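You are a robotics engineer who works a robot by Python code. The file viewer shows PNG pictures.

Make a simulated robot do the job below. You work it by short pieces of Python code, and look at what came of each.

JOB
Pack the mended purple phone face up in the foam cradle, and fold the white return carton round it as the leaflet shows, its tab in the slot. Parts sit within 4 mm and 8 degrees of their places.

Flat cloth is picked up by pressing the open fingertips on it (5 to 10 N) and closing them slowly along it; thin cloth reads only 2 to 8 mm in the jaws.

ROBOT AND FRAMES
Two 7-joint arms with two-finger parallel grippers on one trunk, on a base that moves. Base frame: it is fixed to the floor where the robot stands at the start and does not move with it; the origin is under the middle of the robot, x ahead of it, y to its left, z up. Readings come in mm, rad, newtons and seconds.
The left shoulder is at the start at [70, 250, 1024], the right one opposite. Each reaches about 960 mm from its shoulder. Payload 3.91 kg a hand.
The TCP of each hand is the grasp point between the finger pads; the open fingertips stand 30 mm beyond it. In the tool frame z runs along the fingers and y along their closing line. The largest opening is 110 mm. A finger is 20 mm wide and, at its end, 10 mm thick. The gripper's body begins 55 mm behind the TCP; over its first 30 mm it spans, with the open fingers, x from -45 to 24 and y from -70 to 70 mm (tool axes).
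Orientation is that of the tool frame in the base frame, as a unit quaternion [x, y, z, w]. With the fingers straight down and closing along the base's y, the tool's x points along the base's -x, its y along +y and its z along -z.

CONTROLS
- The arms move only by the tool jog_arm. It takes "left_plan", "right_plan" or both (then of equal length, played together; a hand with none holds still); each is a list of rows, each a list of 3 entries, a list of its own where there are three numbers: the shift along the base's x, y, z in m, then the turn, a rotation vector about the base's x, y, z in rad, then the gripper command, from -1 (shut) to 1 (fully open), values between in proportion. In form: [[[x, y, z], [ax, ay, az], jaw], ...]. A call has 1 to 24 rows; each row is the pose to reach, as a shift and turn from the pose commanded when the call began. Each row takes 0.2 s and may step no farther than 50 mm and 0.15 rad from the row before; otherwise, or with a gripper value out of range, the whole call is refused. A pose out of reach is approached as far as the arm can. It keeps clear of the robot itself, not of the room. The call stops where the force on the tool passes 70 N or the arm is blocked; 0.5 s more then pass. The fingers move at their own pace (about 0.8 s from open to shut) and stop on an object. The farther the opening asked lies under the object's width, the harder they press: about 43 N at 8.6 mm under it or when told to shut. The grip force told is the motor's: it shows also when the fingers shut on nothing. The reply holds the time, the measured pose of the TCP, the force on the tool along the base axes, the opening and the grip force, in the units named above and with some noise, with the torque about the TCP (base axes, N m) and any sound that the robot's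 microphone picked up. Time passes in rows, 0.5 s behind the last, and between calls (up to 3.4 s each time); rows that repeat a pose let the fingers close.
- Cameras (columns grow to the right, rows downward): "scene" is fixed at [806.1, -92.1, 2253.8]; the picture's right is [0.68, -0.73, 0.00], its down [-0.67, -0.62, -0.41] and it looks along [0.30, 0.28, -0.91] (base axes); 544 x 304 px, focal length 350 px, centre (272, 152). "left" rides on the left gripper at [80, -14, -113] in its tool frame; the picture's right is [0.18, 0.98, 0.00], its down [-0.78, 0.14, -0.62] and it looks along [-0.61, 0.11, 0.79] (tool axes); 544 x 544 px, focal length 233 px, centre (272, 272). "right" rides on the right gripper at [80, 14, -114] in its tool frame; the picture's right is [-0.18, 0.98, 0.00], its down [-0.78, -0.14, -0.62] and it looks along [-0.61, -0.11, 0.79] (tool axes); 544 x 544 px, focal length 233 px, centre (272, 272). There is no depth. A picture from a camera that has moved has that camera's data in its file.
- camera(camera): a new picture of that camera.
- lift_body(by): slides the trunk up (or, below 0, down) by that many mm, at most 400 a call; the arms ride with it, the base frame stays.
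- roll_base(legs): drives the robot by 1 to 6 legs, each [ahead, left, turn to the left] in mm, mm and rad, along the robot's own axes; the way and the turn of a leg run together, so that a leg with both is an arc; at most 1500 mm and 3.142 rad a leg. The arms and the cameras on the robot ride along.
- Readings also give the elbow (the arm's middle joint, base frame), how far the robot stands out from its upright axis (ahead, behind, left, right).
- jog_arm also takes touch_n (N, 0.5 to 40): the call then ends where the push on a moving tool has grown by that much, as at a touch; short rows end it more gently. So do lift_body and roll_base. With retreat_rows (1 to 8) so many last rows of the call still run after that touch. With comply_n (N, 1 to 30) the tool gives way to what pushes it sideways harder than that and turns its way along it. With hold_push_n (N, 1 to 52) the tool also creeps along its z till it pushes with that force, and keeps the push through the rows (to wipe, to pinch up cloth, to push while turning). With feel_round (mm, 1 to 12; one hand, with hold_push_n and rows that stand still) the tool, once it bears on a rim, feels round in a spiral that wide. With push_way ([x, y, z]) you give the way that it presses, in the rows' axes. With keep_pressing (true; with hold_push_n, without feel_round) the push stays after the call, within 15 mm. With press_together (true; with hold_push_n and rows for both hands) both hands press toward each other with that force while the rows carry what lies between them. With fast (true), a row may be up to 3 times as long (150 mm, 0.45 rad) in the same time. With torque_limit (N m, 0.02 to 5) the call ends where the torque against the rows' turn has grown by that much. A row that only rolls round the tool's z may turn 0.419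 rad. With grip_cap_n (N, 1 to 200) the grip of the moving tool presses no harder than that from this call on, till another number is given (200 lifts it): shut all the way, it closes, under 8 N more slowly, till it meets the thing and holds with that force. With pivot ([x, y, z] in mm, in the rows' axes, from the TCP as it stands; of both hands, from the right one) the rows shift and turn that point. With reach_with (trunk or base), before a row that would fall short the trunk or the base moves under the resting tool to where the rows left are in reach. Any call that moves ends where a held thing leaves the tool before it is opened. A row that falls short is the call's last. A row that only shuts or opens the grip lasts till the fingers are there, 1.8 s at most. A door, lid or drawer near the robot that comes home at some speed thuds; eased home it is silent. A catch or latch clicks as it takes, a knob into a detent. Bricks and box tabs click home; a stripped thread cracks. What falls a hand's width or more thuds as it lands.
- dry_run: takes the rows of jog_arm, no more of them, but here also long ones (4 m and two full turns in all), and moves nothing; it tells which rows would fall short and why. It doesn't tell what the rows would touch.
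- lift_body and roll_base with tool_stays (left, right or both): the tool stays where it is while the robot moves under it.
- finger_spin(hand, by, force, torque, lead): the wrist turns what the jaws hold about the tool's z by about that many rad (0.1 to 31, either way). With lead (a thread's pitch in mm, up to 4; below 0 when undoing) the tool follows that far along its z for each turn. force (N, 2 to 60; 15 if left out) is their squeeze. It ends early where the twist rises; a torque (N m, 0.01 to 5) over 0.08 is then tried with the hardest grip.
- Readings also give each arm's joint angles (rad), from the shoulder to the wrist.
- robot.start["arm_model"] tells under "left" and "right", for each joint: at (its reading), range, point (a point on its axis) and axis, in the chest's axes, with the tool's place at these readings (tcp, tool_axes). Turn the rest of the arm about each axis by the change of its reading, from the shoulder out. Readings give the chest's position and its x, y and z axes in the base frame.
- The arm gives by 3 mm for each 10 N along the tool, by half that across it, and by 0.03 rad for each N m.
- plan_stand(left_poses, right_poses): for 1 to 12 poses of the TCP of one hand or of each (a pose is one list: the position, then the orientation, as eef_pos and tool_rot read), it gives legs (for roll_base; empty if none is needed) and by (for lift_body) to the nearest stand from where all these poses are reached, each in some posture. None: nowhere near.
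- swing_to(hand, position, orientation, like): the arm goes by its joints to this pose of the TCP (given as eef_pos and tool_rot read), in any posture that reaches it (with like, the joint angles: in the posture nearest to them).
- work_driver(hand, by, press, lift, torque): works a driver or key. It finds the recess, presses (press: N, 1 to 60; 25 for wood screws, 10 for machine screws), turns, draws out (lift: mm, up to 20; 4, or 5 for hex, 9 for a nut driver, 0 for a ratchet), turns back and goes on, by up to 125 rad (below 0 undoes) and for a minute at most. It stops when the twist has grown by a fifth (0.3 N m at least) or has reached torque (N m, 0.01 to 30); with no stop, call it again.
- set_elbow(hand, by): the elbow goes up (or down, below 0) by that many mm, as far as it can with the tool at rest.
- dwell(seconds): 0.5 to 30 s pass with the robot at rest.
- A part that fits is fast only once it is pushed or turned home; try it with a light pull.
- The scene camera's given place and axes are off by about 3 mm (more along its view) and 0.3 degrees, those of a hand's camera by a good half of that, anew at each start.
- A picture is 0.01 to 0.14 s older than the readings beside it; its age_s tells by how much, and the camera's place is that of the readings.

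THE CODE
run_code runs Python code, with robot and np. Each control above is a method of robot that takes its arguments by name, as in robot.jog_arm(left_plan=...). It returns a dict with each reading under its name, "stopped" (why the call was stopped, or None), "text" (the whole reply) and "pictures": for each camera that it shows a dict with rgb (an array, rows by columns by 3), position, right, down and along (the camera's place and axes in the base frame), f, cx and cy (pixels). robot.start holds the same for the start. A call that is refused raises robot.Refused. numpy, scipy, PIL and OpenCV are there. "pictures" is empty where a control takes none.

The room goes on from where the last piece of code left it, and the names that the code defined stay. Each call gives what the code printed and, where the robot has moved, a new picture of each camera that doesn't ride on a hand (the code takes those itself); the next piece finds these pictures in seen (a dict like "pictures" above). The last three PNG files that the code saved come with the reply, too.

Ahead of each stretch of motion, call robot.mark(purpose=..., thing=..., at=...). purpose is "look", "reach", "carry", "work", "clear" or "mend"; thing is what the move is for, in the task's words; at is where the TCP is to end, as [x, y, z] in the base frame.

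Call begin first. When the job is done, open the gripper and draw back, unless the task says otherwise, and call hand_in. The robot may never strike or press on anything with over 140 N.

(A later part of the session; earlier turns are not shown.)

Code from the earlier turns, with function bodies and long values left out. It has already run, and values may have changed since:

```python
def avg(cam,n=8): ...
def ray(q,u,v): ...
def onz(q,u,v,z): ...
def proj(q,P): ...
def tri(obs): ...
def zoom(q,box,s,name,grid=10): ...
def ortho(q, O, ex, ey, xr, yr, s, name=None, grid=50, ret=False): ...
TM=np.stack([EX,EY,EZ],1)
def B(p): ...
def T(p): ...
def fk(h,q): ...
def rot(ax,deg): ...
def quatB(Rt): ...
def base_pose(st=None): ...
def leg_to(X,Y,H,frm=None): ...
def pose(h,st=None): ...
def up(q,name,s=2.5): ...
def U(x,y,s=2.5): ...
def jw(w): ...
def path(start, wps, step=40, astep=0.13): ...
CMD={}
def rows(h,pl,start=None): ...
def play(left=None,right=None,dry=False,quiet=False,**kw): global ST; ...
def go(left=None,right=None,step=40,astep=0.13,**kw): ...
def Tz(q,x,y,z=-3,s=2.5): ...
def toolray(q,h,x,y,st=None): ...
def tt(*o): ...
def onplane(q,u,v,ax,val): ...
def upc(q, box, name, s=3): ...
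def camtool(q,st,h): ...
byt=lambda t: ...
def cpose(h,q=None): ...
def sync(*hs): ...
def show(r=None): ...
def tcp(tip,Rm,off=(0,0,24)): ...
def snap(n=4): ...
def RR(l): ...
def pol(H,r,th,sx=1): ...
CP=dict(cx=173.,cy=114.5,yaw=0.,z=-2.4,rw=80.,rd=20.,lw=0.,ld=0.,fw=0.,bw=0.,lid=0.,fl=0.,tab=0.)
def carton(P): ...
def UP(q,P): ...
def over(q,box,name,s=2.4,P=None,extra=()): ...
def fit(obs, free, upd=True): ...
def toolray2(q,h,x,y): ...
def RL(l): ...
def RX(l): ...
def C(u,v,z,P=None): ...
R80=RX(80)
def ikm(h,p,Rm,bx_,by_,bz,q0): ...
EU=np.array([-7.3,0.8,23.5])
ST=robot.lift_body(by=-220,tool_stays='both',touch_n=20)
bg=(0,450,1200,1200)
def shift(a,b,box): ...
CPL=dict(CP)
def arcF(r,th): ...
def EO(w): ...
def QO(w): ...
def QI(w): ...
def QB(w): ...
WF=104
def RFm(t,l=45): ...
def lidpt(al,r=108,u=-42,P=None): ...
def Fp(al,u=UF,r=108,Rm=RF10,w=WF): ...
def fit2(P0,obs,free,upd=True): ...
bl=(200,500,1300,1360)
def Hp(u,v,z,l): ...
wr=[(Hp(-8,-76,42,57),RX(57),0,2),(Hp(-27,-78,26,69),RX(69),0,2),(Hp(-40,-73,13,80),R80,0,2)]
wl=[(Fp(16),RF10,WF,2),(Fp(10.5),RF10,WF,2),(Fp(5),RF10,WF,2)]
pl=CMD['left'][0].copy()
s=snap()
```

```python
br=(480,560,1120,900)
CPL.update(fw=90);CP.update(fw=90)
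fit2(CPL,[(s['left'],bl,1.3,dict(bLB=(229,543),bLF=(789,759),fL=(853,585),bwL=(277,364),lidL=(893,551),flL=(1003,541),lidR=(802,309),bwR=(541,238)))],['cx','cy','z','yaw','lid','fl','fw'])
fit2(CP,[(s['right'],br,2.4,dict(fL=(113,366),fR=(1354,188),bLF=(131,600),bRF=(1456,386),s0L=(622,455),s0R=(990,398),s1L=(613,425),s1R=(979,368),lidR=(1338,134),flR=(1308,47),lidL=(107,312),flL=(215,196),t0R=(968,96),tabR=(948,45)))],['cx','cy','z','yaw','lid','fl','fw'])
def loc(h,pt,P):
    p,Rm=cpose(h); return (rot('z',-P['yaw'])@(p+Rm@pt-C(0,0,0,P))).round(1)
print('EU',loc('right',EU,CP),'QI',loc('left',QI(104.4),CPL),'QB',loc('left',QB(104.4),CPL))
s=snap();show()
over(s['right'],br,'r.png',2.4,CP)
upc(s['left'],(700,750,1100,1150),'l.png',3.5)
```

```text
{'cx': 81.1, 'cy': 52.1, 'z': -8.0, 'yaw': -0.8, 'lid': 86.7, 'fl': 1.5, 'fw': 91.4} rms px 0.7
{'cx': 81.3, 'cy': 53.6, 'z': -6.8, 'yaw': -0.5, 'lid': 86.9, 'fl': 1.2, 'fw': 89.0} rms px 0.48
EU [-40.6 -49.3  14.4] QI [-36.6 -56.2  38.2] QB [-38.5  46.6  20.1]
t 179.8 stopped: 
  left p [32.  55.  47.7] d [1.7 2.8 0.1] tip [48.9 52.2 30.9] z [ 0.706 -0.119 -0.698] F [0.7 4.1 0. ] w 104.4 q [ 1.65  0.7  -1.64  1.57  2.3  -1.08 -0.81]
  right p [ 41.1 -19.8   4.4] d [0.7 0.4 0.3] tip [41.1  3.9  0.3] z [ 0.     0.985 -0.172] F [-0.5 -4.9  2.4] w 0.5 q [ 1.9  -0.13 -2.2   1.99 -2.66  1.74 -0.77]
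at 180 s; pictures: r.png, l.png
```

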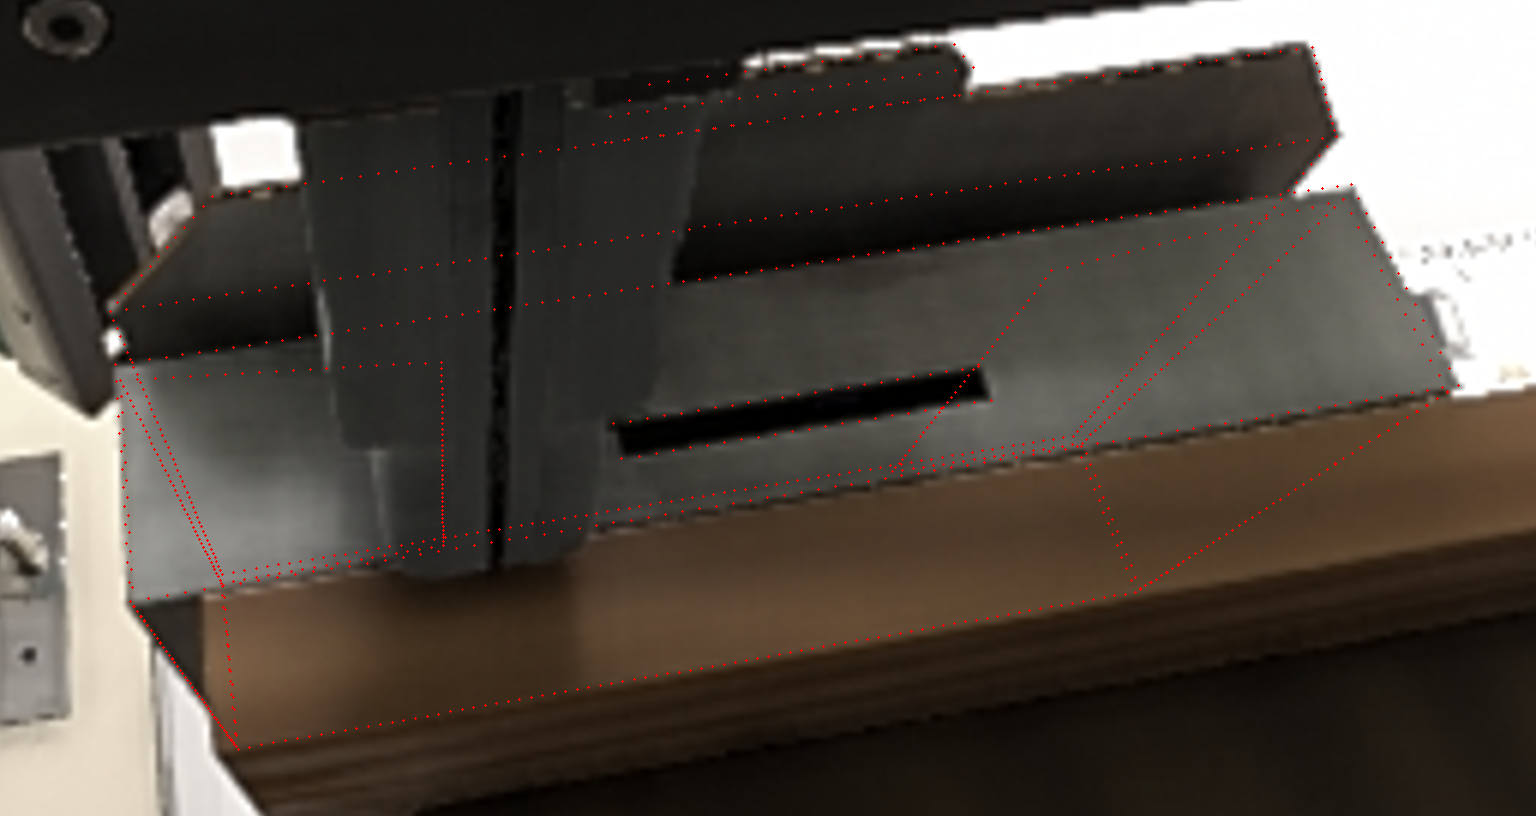

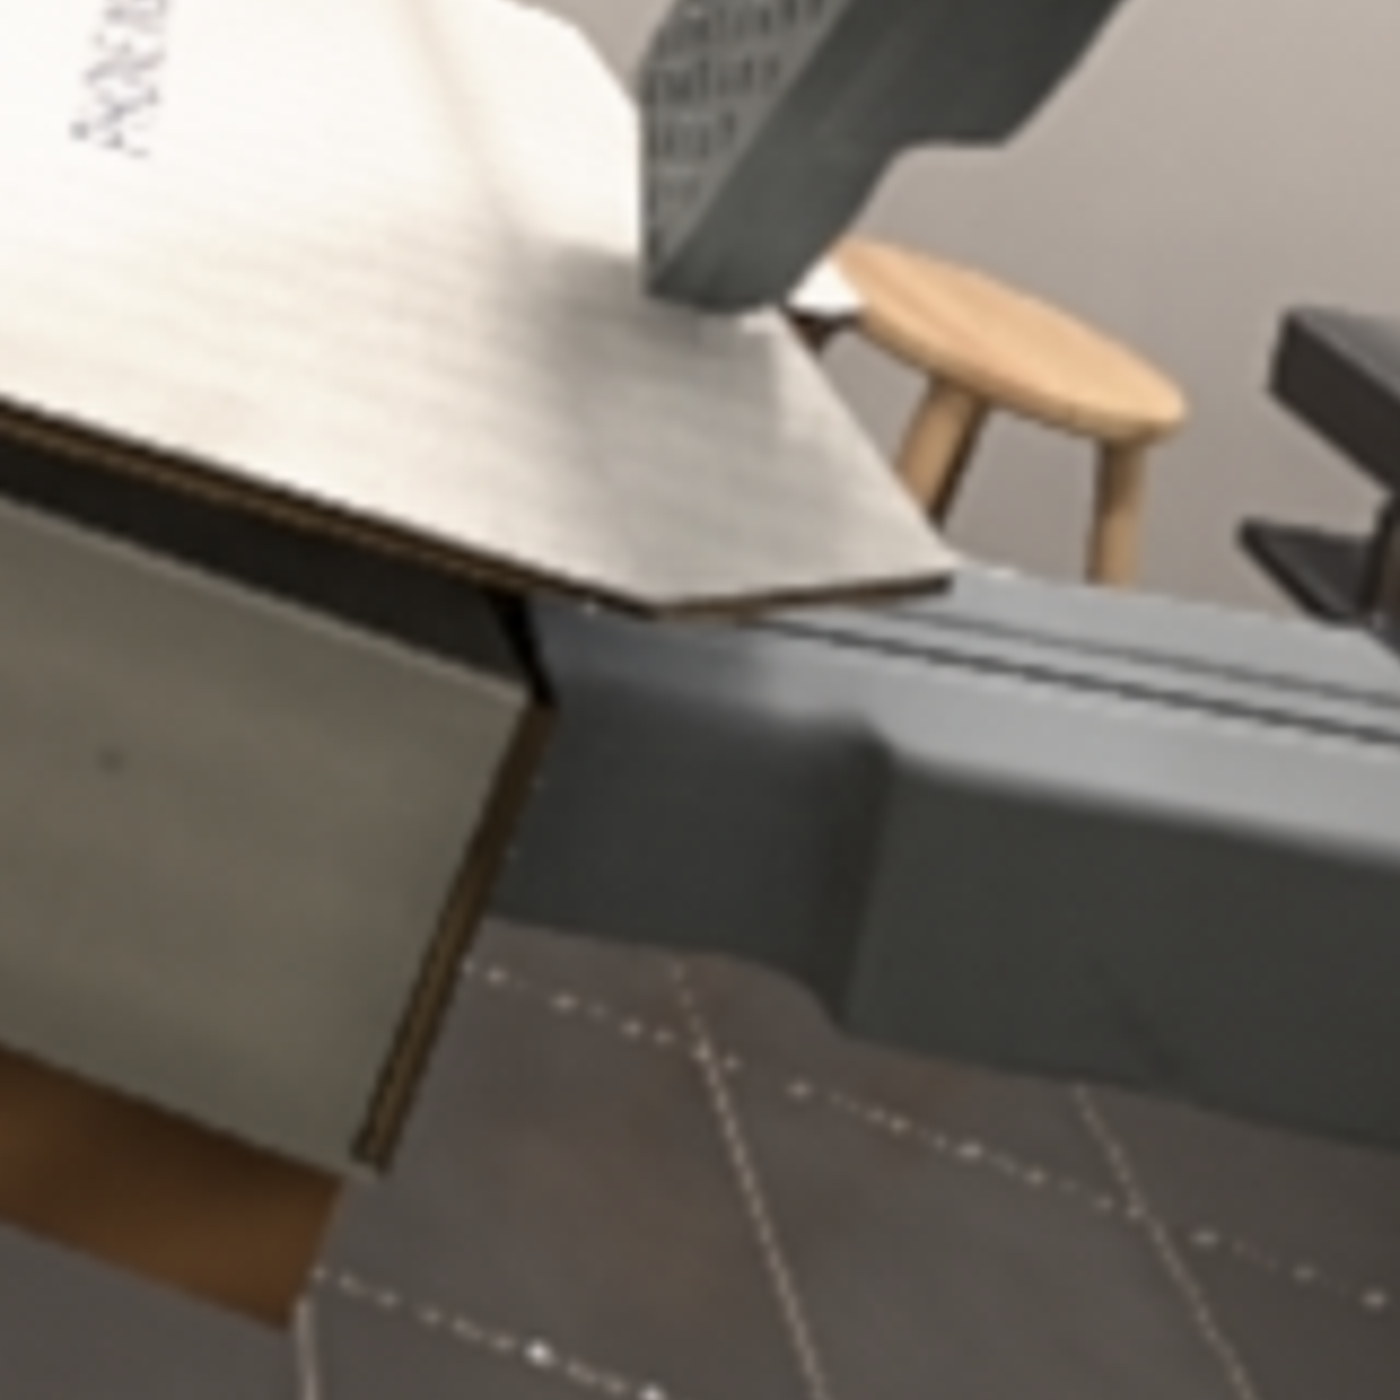

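```python
def onc(q,box,sc,xy,ax,val,P):
    # ray of a crop pixel, cut with a plane of the carton frame
    x,y=np.array(xy)/sc+box[:2];o,d=ray(q,*U(x,y));Rz=rot('z',-P['yaw']);o=Rz@(T(o)-C(0,0,0,P));d=Rz@(d@TM)
    return (o+d*(val-o[ax])/d[ax]).round(1)
bx=(700,750,1100,1150)
for xy,u in [((740,622),-40.4),((1400,742),-40.4),((555,682),-50.5),((800,720),-51),((490,920),-49),((740,955),-50),((880,750),-56),((1400,860),-57),((850,1035),-55),((1400,1150),-56)]:
    print(xy,onc(s['left'],bx,3.5,xy,0,u,CPL))
print(rot('z',-CPL['yaw'])@(T(s['left']['position'])-C(0,0,0,CPL)))
print(rot('z',-CP['yaw'])@(T(s['right']['position'])-C(0,0,0,CP)))
# table edge in the carton frame
print('edge',onc(s['left'],bx,3.5,(345,1180),2,-0.7,CPL),onc(s['right'],br,2.4,(205,597),2,-0.7,CP))
print('finger lower edge', [onc(s['right'],br,2.4,(495,571),1,v,CP) for v in(-49,-51,-53)])
print(ST['text'])
```

```text
(740, 622) [-40.4 -68.9  19.1]
(1400, 742) [ -40.4 -111.8   27.1]
(555, 682) [-50.5 -55.2  15.1]
(800, 720) [-51.  -70.4  18.7]
(490, 920) [-49.  -57.4  -3.8]
(740, 955) [-50. -73.   1.]
(880, 750) [-56.  -73.3  21.1]
(1400, 860) [ -57.  -103.    26.3]
(850, 1035) [-55.  -78.8   1.4]
(1400, 1150) [ -56.  -110.7    8. ]
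[-184.848  -10.429   82.   ]
[ -53.088 -200.84   -48.2  ]
edge [-81.3 -44.1  -0.7] [-72.8 -45.2  -0.7]
finger lower edge [array([-40.5, -49. ,  -4.3]), array([-40.7, -51. ,  -4.9]), array([-40.8, -53. ,  -5.4])]
time_s: 179.8
left_eef_pos: [683.6, 371.1, 856.0]
left_tool_rot: [0.167, 0.906, -0.161, 0.353]
left_wrist_force: [2.4, 3.4, 0.0]
left_torque: [0.05, -0.03, 0.07]
left_grip_width: 104.4
left_gripper_force: 2.5
left_joint angles: [1.649, 0.695, -1.639, 1.566, 2.299, -1.077, -0.81]
left_elbow: [220.0, 329.9, 999.6]
right_eef_pos: [657.5, 297.8, 811.4]
right_tool_rot: [-0.411, 0.646, 0.344, 0.543]
right_wrist_force: [-2.5, -4.2, 2.4]
right_torque: [0.11, -0.03, 0.03]
right_grip_width: 0.5
right_gripper_force: 0.1
right_joint angles: [1.902, -0.127, -2.196, 1.986, -2.662, 1.745, -0.771]
right_elbow: [854.8, 95.4, 1092.0]
left joints allow a turn about the tool's z of: [2.269, -4.189]
right joints allow a turn about the tool's z of: [4.014, -1.047]
trunk travel left (down, up): [-408.0, 532.0]
robot x, y, heading: [498.5, -229.9, 1.134]
stands out: [708.0, 290.0, 568.0, 315.0]
chest position: [497.5, -228.1, 974.5]
chest axes: [[0.4268, 0.9043, -0.0038], [-0.9044, 0.4268, -0.0013], [0.0004, 0.004, 1.0]]
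at 180 s; pictures: none, as the robot has not moved
```

```python
p,Rm=cpose('right'); EU2=Rm.T@(C(-40.5,-46.0,15.0)-p); print('EU2',EU2.round(1))
pb=CMD['left'][0]+CMD['left'][1]@QB(WF)
def Fb(t,w=WF,d=(0,0,0)): return tcp(pb+d,RFm(t),QB(w))
pr=CMD['right'][0].copy()
robot.mark(purpose='work',thing='carton lid flap',at=list(B(Fb(1.2))))
go(left=[(Fb(6),RFm(6),WF,2),(Fb(1.2),RFm(1.2),WF,4)],right=[(pr+[0,0,-3],None,0,4)])
s=snap()
print('EU',loc('right',EU2,CP),'QI',loc('left',QI(104.4),CPL),'QB',loc('left',QB(104.4),CPL))
over(s['right'],br,'r.png',2.4,dict(CP,lid=90,fl=39))
over(s['left'],bl,'l.png',1.3,dict(CPL,lid=90,fl=39))
```

```text
EU2 [-8.5  0.6 26.7]
t 181.4 stopped: 
  left p [31.4 48.9 46.9] d [1.2 1.6 6.5] tip [48.5 48.4 30. ] z [ 0.711 -0.022 -0.702] F [ 1.2  1.6 10.6] w 104.7 q [ 1.68  0.74 -1.67  1.66  2.22 -0.96 -0.84]
  right p [ 41.2 -21.    2.4] d [ 0.8 -0.9  1.3] tip [41.2  2.6 -1.7] z [ 0.     0.985 -0.172] F [ 0.  -5.   0.8] w 0.1 q [ 1.9  -0.13 -2.2   1.99 -2.66  1.74 -0.77]
EU [-40.4 -47.3  13. ] QI [-37.2 -59.3  29.3] QB [-38.6  45.   26.1]
at 181 s; pictures: scene, r.png, l.png
```

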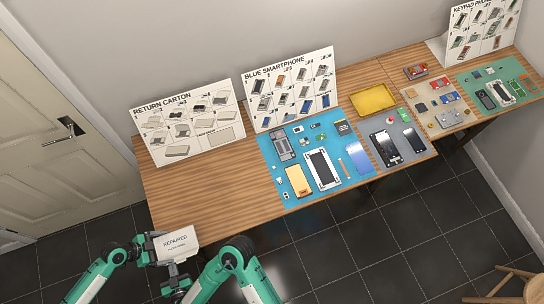

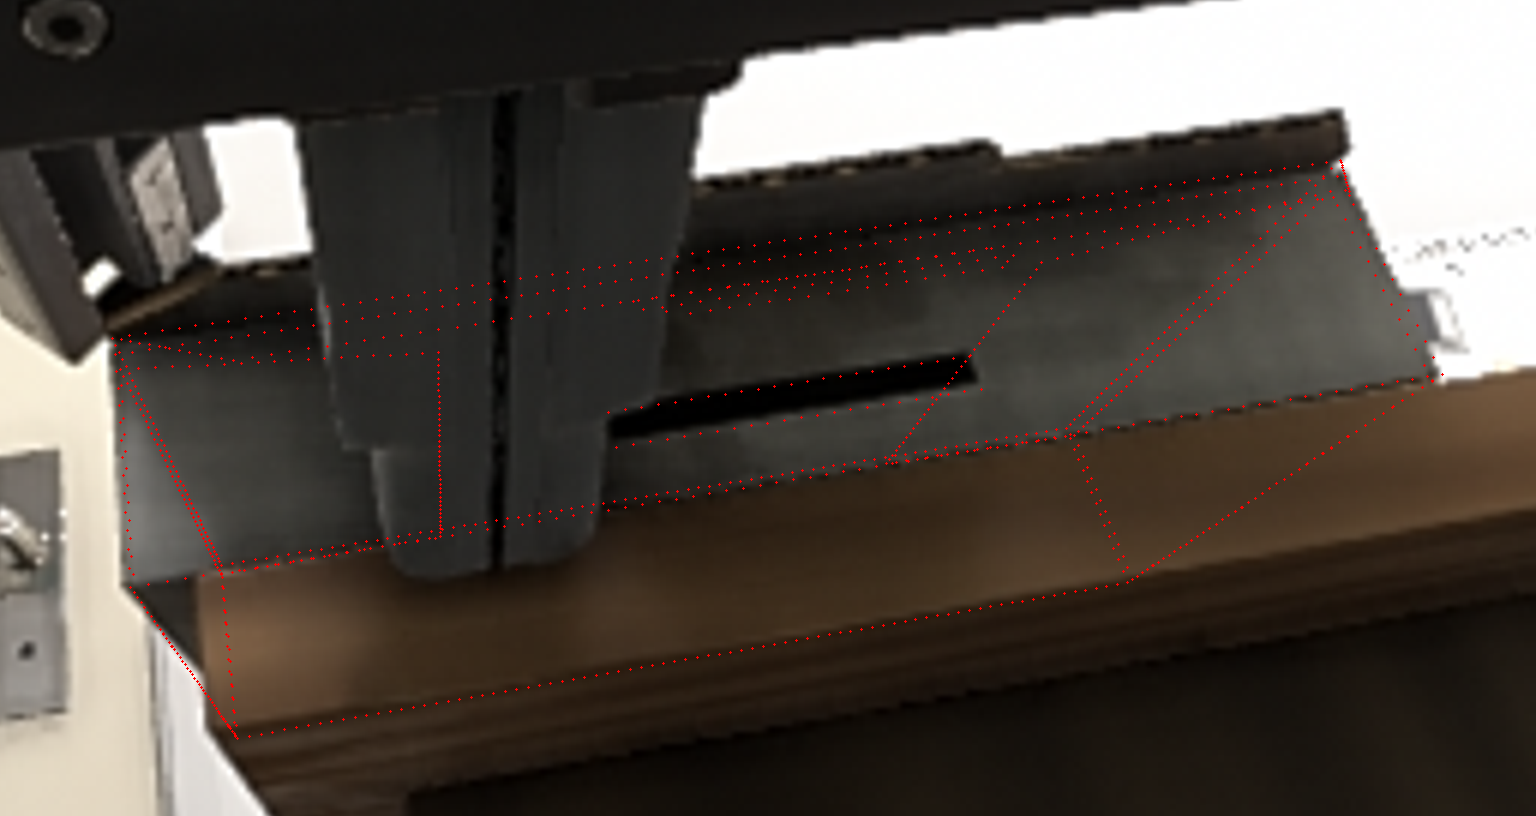

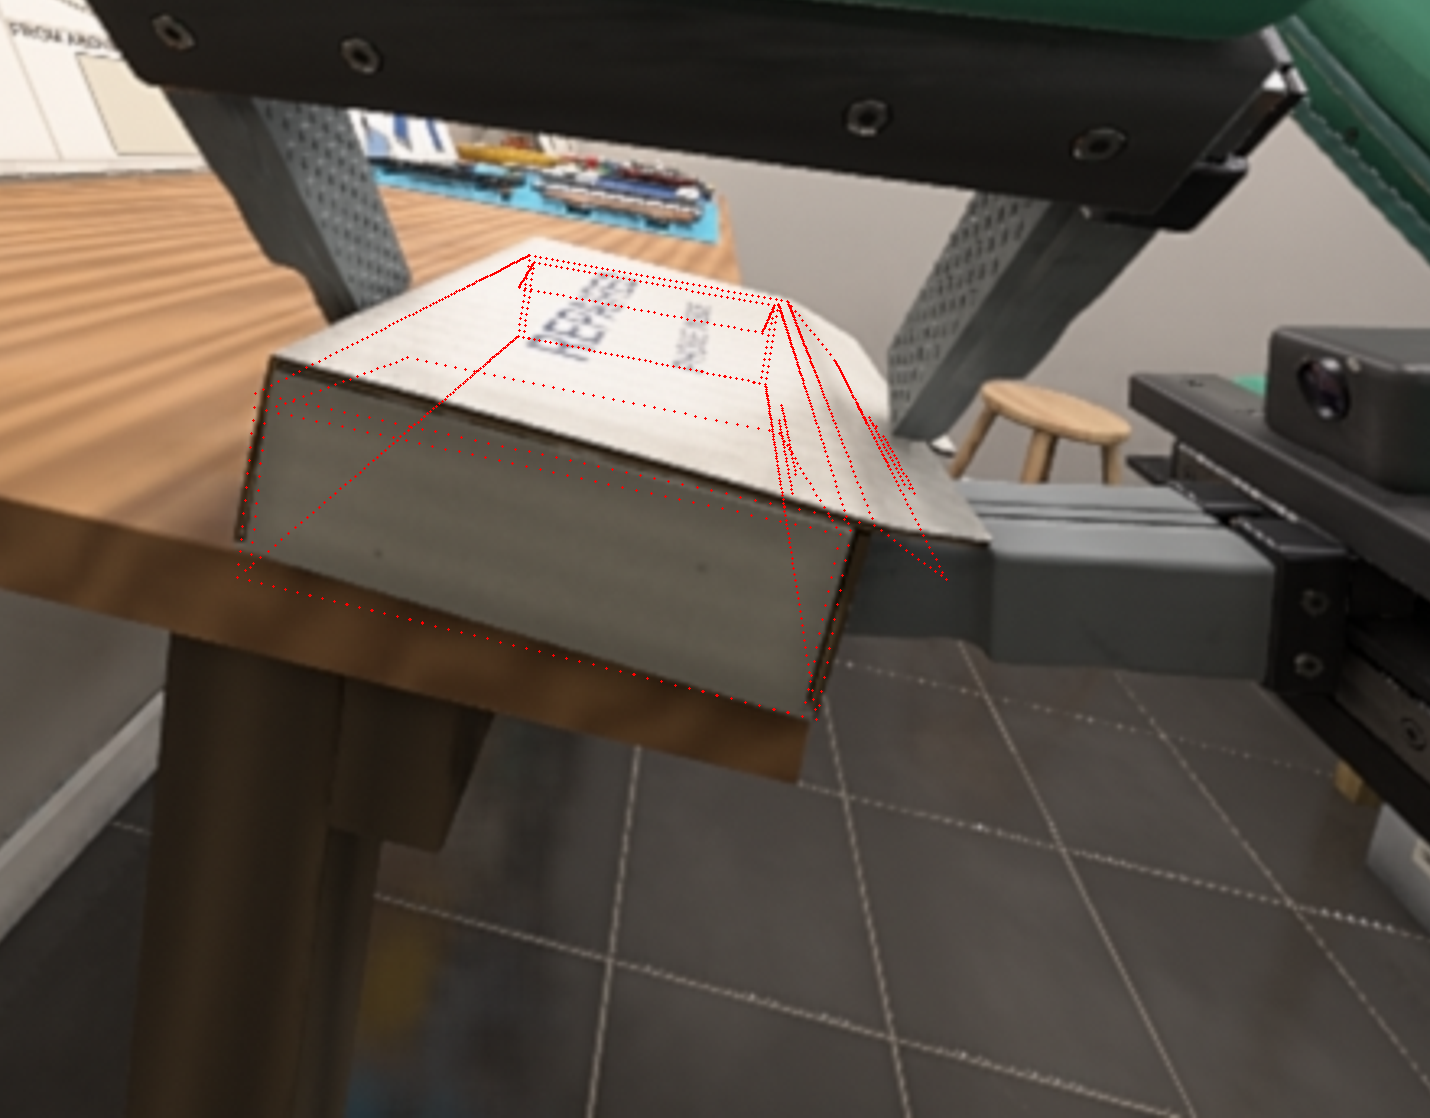

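```python
print(ST['left_torque']@TM,ST['right_torque']@TM,ST['left_gripper_force'])
ST=robot.dwell(seconds=0.5);show()
print(ST['left_torque']@TM,ST['right_torque']@TM,ST['left_gripper_force'])
s=snap(6)
upc(s['left'],(700,750,1100,1150),'l.png',3.5)
upc(s['left'],(300,650,700,1050),'a.png',3.5)
upc(s['right'],(900,560,1140,760),'r.png',6)
```

```text
[-0.452 -0.191 -0.02 ] [ 0.071 -0.033  0.02 ] 4.3
t 181.9 stopped: 
  left p [31.3 49.  46.8] d [1.  1.7 6.4] tip [48.4 48.4 29.9] z [ 0.712 -0.022 -0.702] Fm [ 1.9  1.2 10.1] w 104.7 q [ 1.68  0.74 -1.67  1.66  2.23 -0.96 -0.84]
  right p [ 41.2 -21.    2.4] d [ 0.8 -0.9  1.3] tip [41.2  2.6 -1.8] z [ 0.     0.985 -0.173] Fm [-0.3 -5.6  1.2] w 0.2 q [ 1.9  -0.13 -2.2   1.99 -2.66  1.74 -0.77]
[-0.46  -0.173 -0.03 ] [ 0.044 -0.023  0.02 ] 4.0
at 182 s; pictures: scene, l.png, a.png, r.png
```

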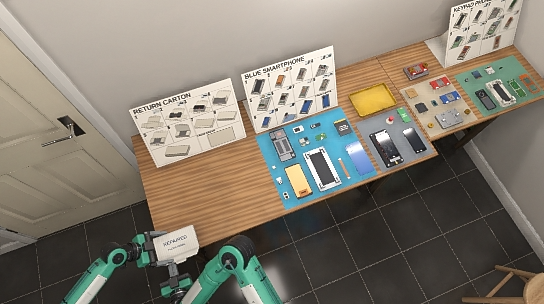

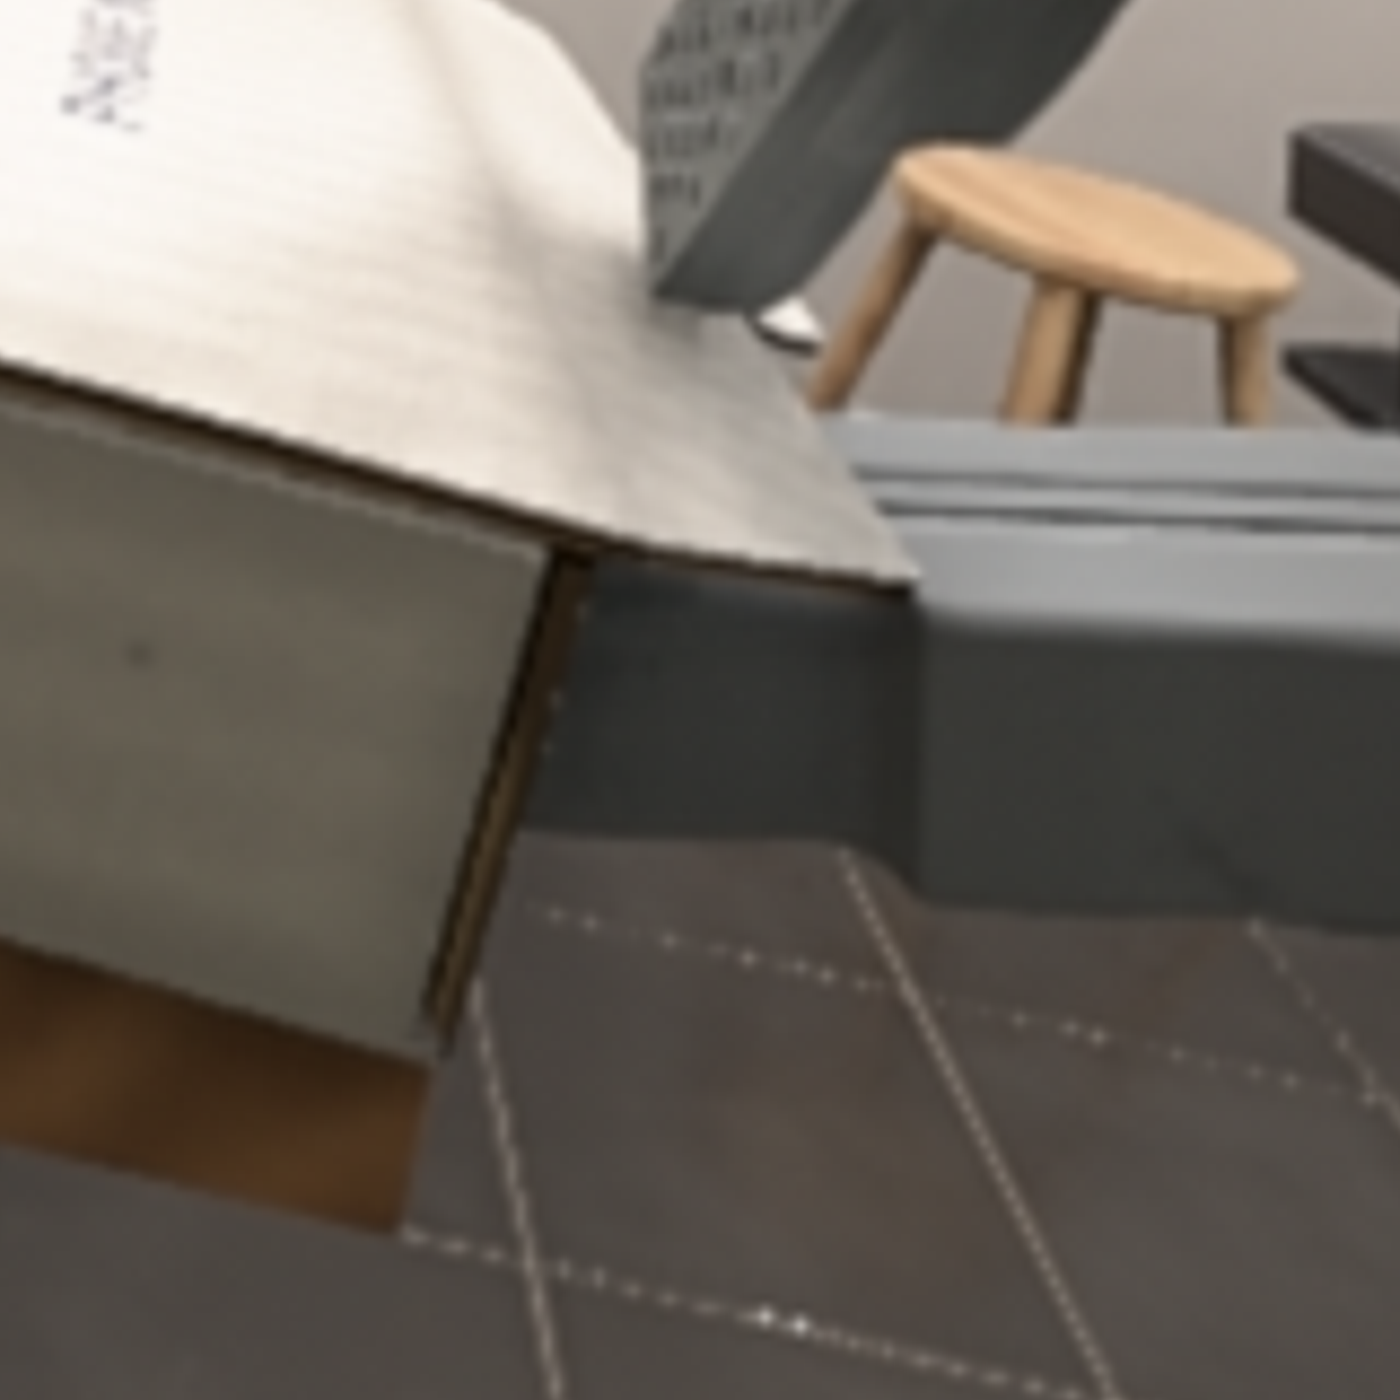

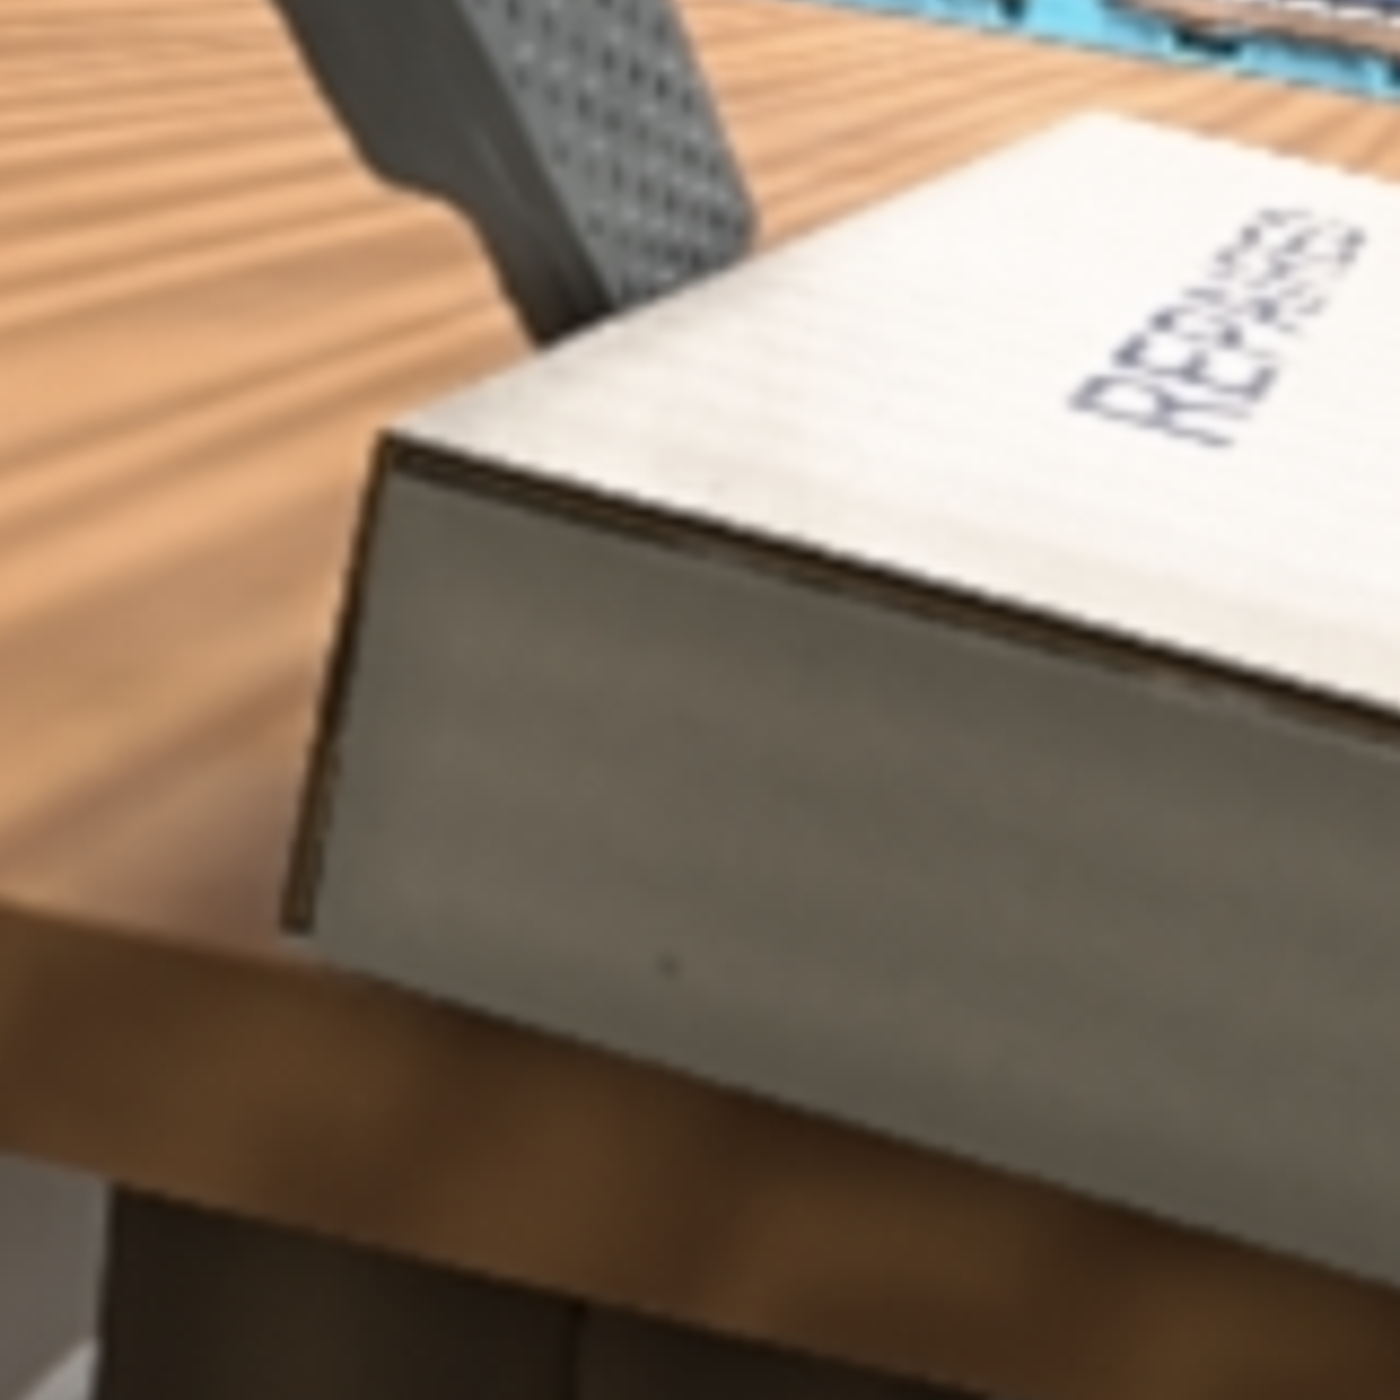

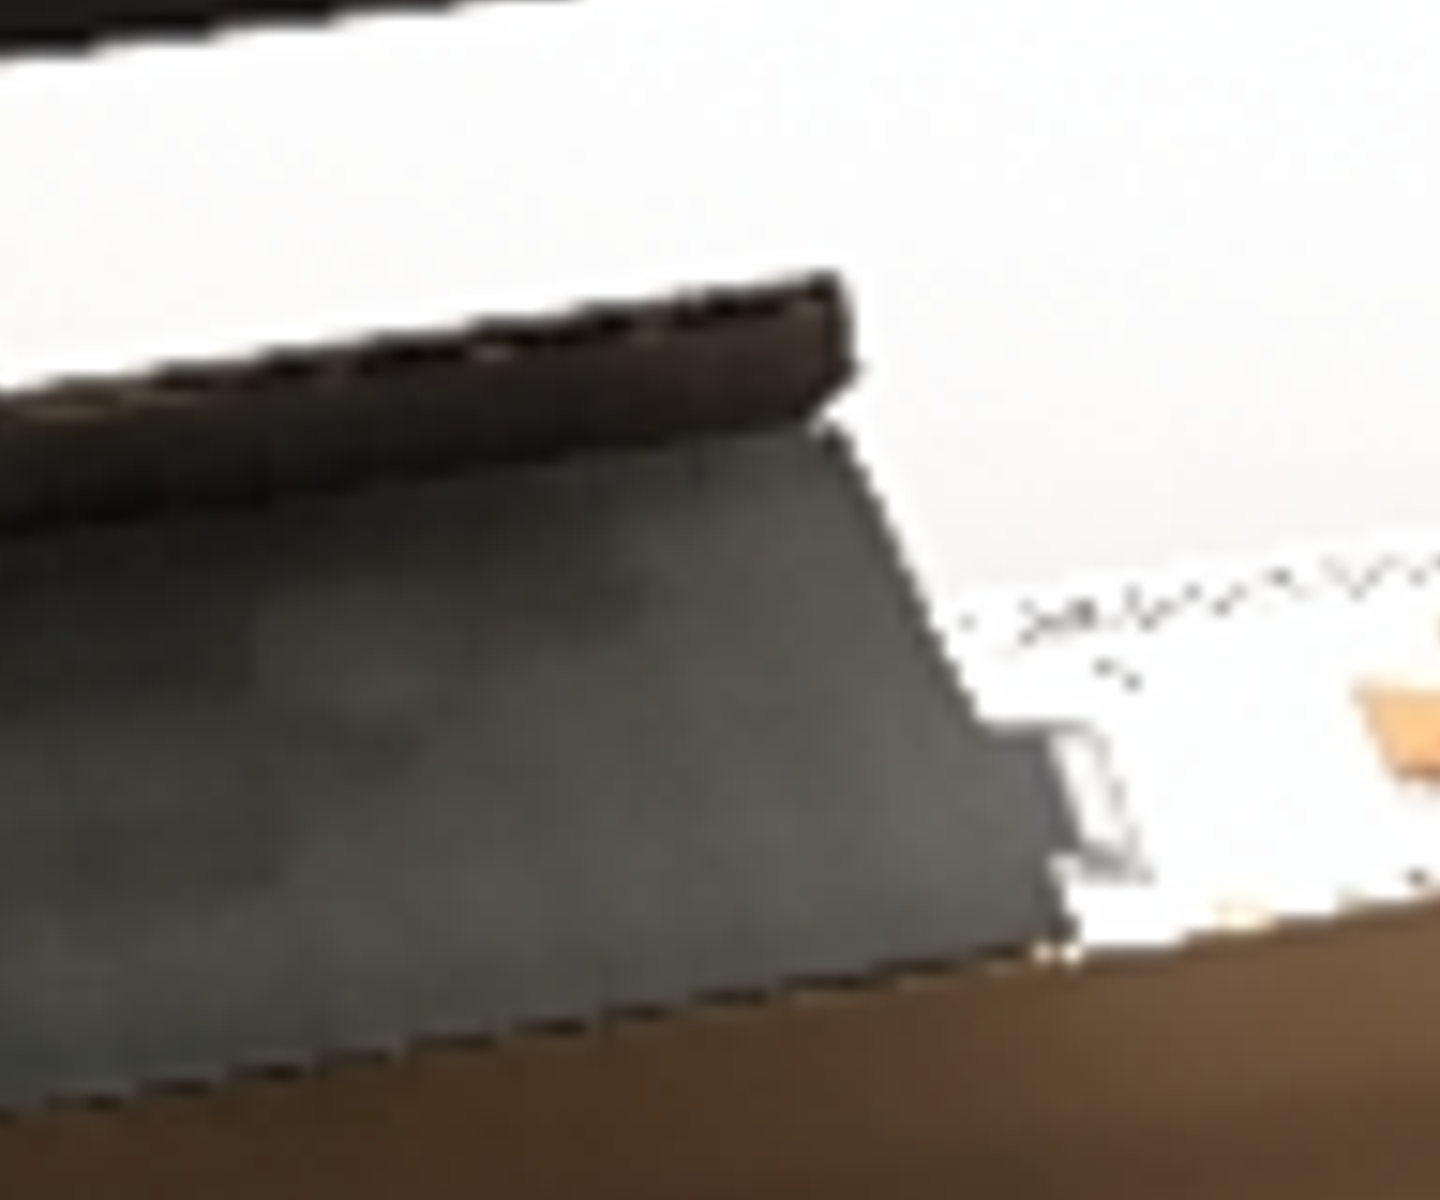

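```python
pl=CMD['left'][0].copy()
robot.mark(purpose='work',thing='carton lid flap',at=list(B(pl+[0,0,-5])))
go(left=[(pl+[0,0,-5],None,WF,4),(None,None,WF,2)])
print(ST['left_torque']@TM,ST['right_torque']@TM,ST['left_gripper_force'])
s=snap()
print('EU',loc('right',EU2,CP),'QI',loc('left',QI(ST['left_grip_width']),CPL),'QB',loc('left',QB(ST['left_grip_width']),CPL))
over(s['right'],br,'r.png',2.4,dict(CP,lid=90,fl=36))
over(s['left'],bl,'l.png',1.3,dict(CPL,lid=90,fl=36))
```

```text
t 183.3 stopped: 
  left p [30.7 50.6 39.8] d [0.5 3.3 4.4] tip [47.9 50.2 23. ] z [ 0.714 -0.018 -0.7  ] Fm [2.3 5.3 9.7] w 105.3 q [ 1.66  0.74 -1.67  1.66  2.22 -0.95 -0.85]
  right p [ 41.7 -21.4   3.5] d [ 1.3 -1.3  2.4] tip [41.7  2.2 -0.7] z [ 0.     0.985 -0.172] Fm [-0.7 -4.8  1.5] w 0.2 q [ 1.9  -0.13 -2.2   1.99 -2.66  1.74 -0.77]
[-0.25  -0.173  0.04 ] [0.054 0.003 0.04 ] 5.8
EU [-39.9 -47.6  14. ] QI [-37.7 -58.   22.1] QB [-39.3  47.3  19.2]
at 183 s; pictures: scene, r.png, l.png
```

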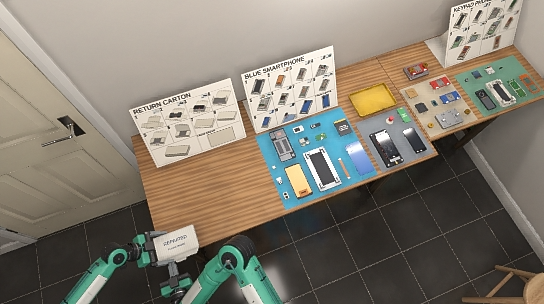

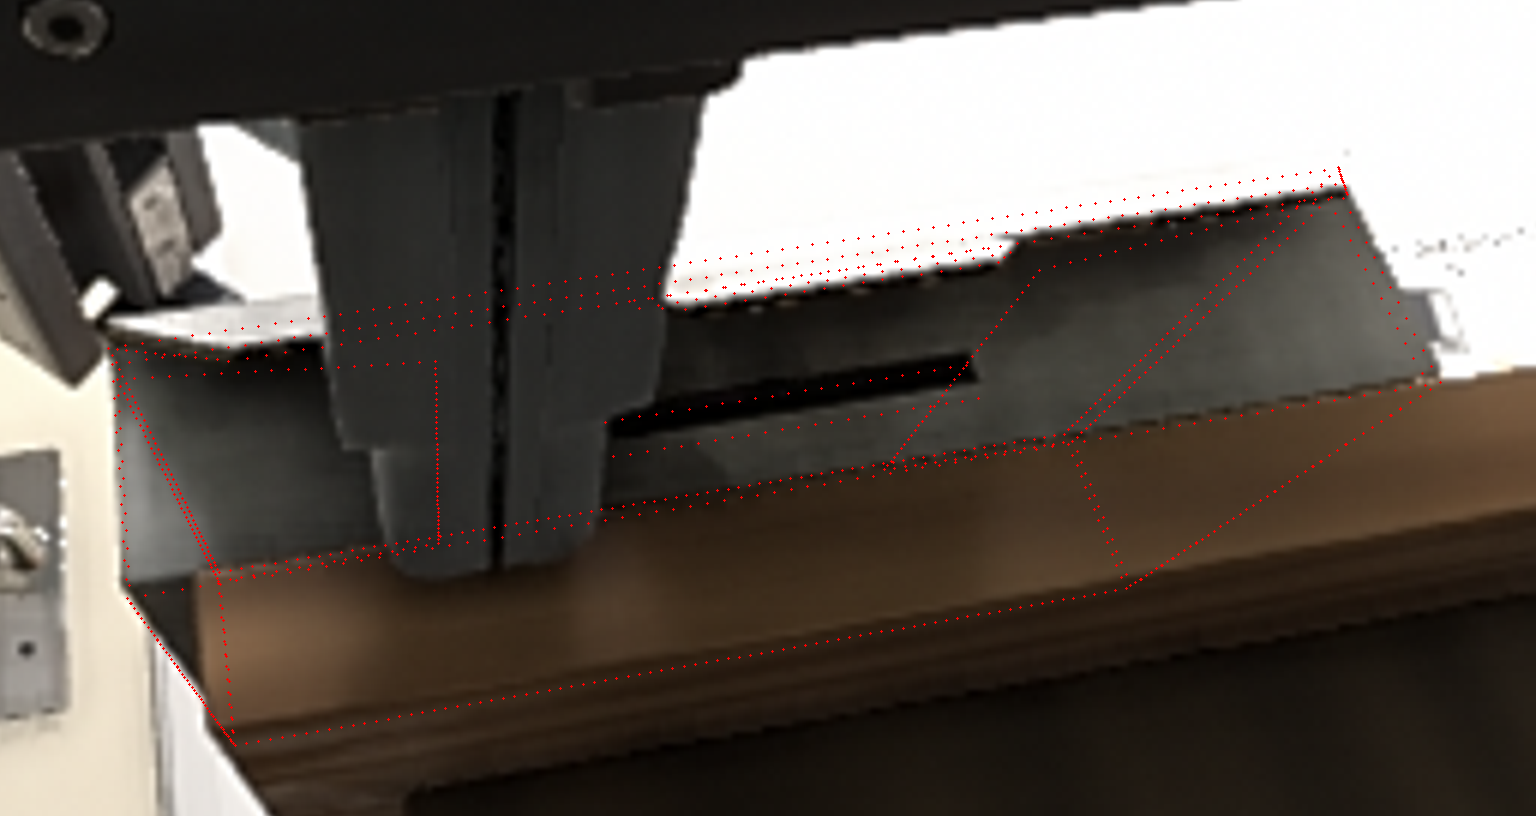

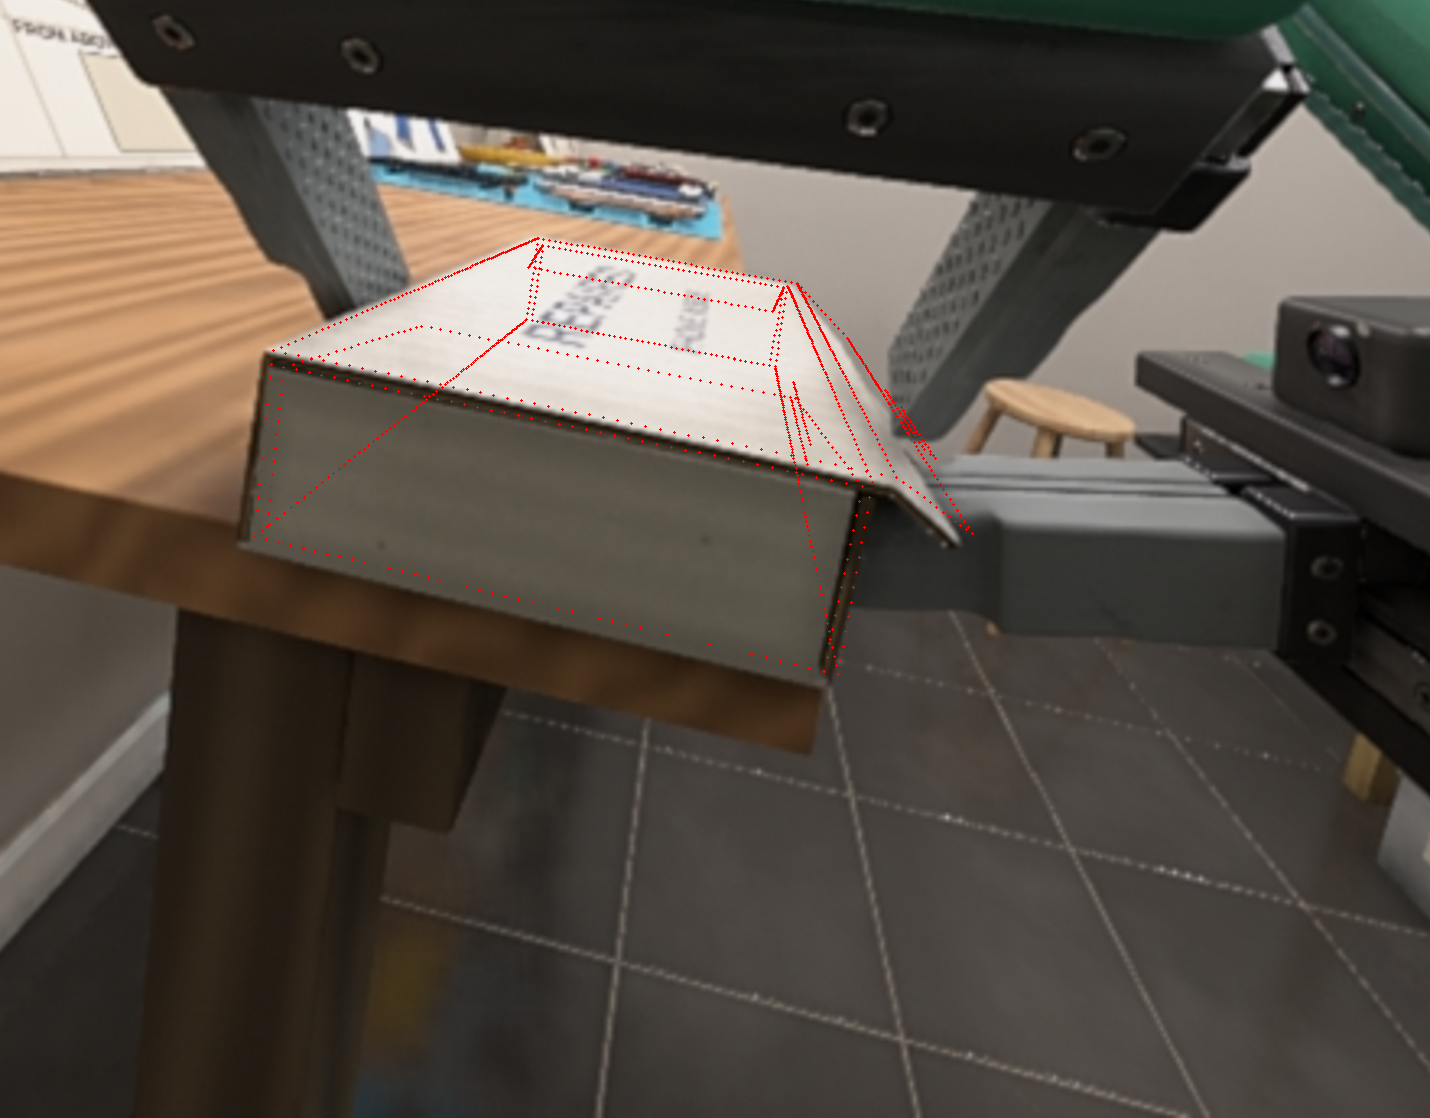

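```python
def Hq(u,v,z,l=80): return tcp(C(u,v,z),RX(l),EU2)
print('cmd EU',(rot('z',-CP['yaw'])@(CMD['right'][0]+CMD['right'][1]@EU2-C(0,0,0))).round(1))
robot.mark(purpose='reach',thing='carton tab',at=list(B(Hq(-11,-80,13))))
go(right=[(Hq(-41,-51,11.5),R80,0,2),(Hq(-41,-66,11.5),R80,0,1),(Hq(-38,-80,12),R80,0,1),(Hq(-25,-83,13),R80,0,1),(Hq(-11,-80,13),R80,0,2)])
print(ST['left_torque']@TM,ST['left_gripper_force'])
s=snap()
print('EU',loc('right',EU2,CP),'QI',loc('left',QI(ST['left_grip_width']),CPL),'QB',loc('left',QB(ST['left_grip_width']),CPL))
br2=(400,560,1040,900)
over(s['right'],br2,'r.png',2.4,dict(CP,lid=90,fl=41))
upc(s['left'],(300,600,1300,1200),'l.png',1.6)
```

```text
cmd EU [-41.2 -46.4  11.6]
t 185.2 stopped: 
  left p [30.9 47.3 39.5] d [0.6 0.  4.1] tip [47.9 46.9 22.6] z [ 0.71  -0.017 -0.704] F [1.2 2.3 9.6] w 105.2 q [ 1.66  0.74 -1.67  1.66  2.22 -0.95 -0.84]
  right p [ 70.5 -53.5   2.4] d [ 0.3  0.6 -0.1] tip [ 70.6 -29.8  -1.8] z [ 0.     0.984 -0.176] F [-0.6  0.5  0.1] w 0.2 q [ 1.96 -0.13 -2.24  2.12 -2.62  1.8  -0.66]
[-0.209 -0.143  0.12 ] 5.9
EU [-10.7 -79.4  12.9] QI [-37.5 -61.2  21.7] QB [-39.4  43.9  18.7]
at 185 s; pictures: scene, r.png, l.png
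```

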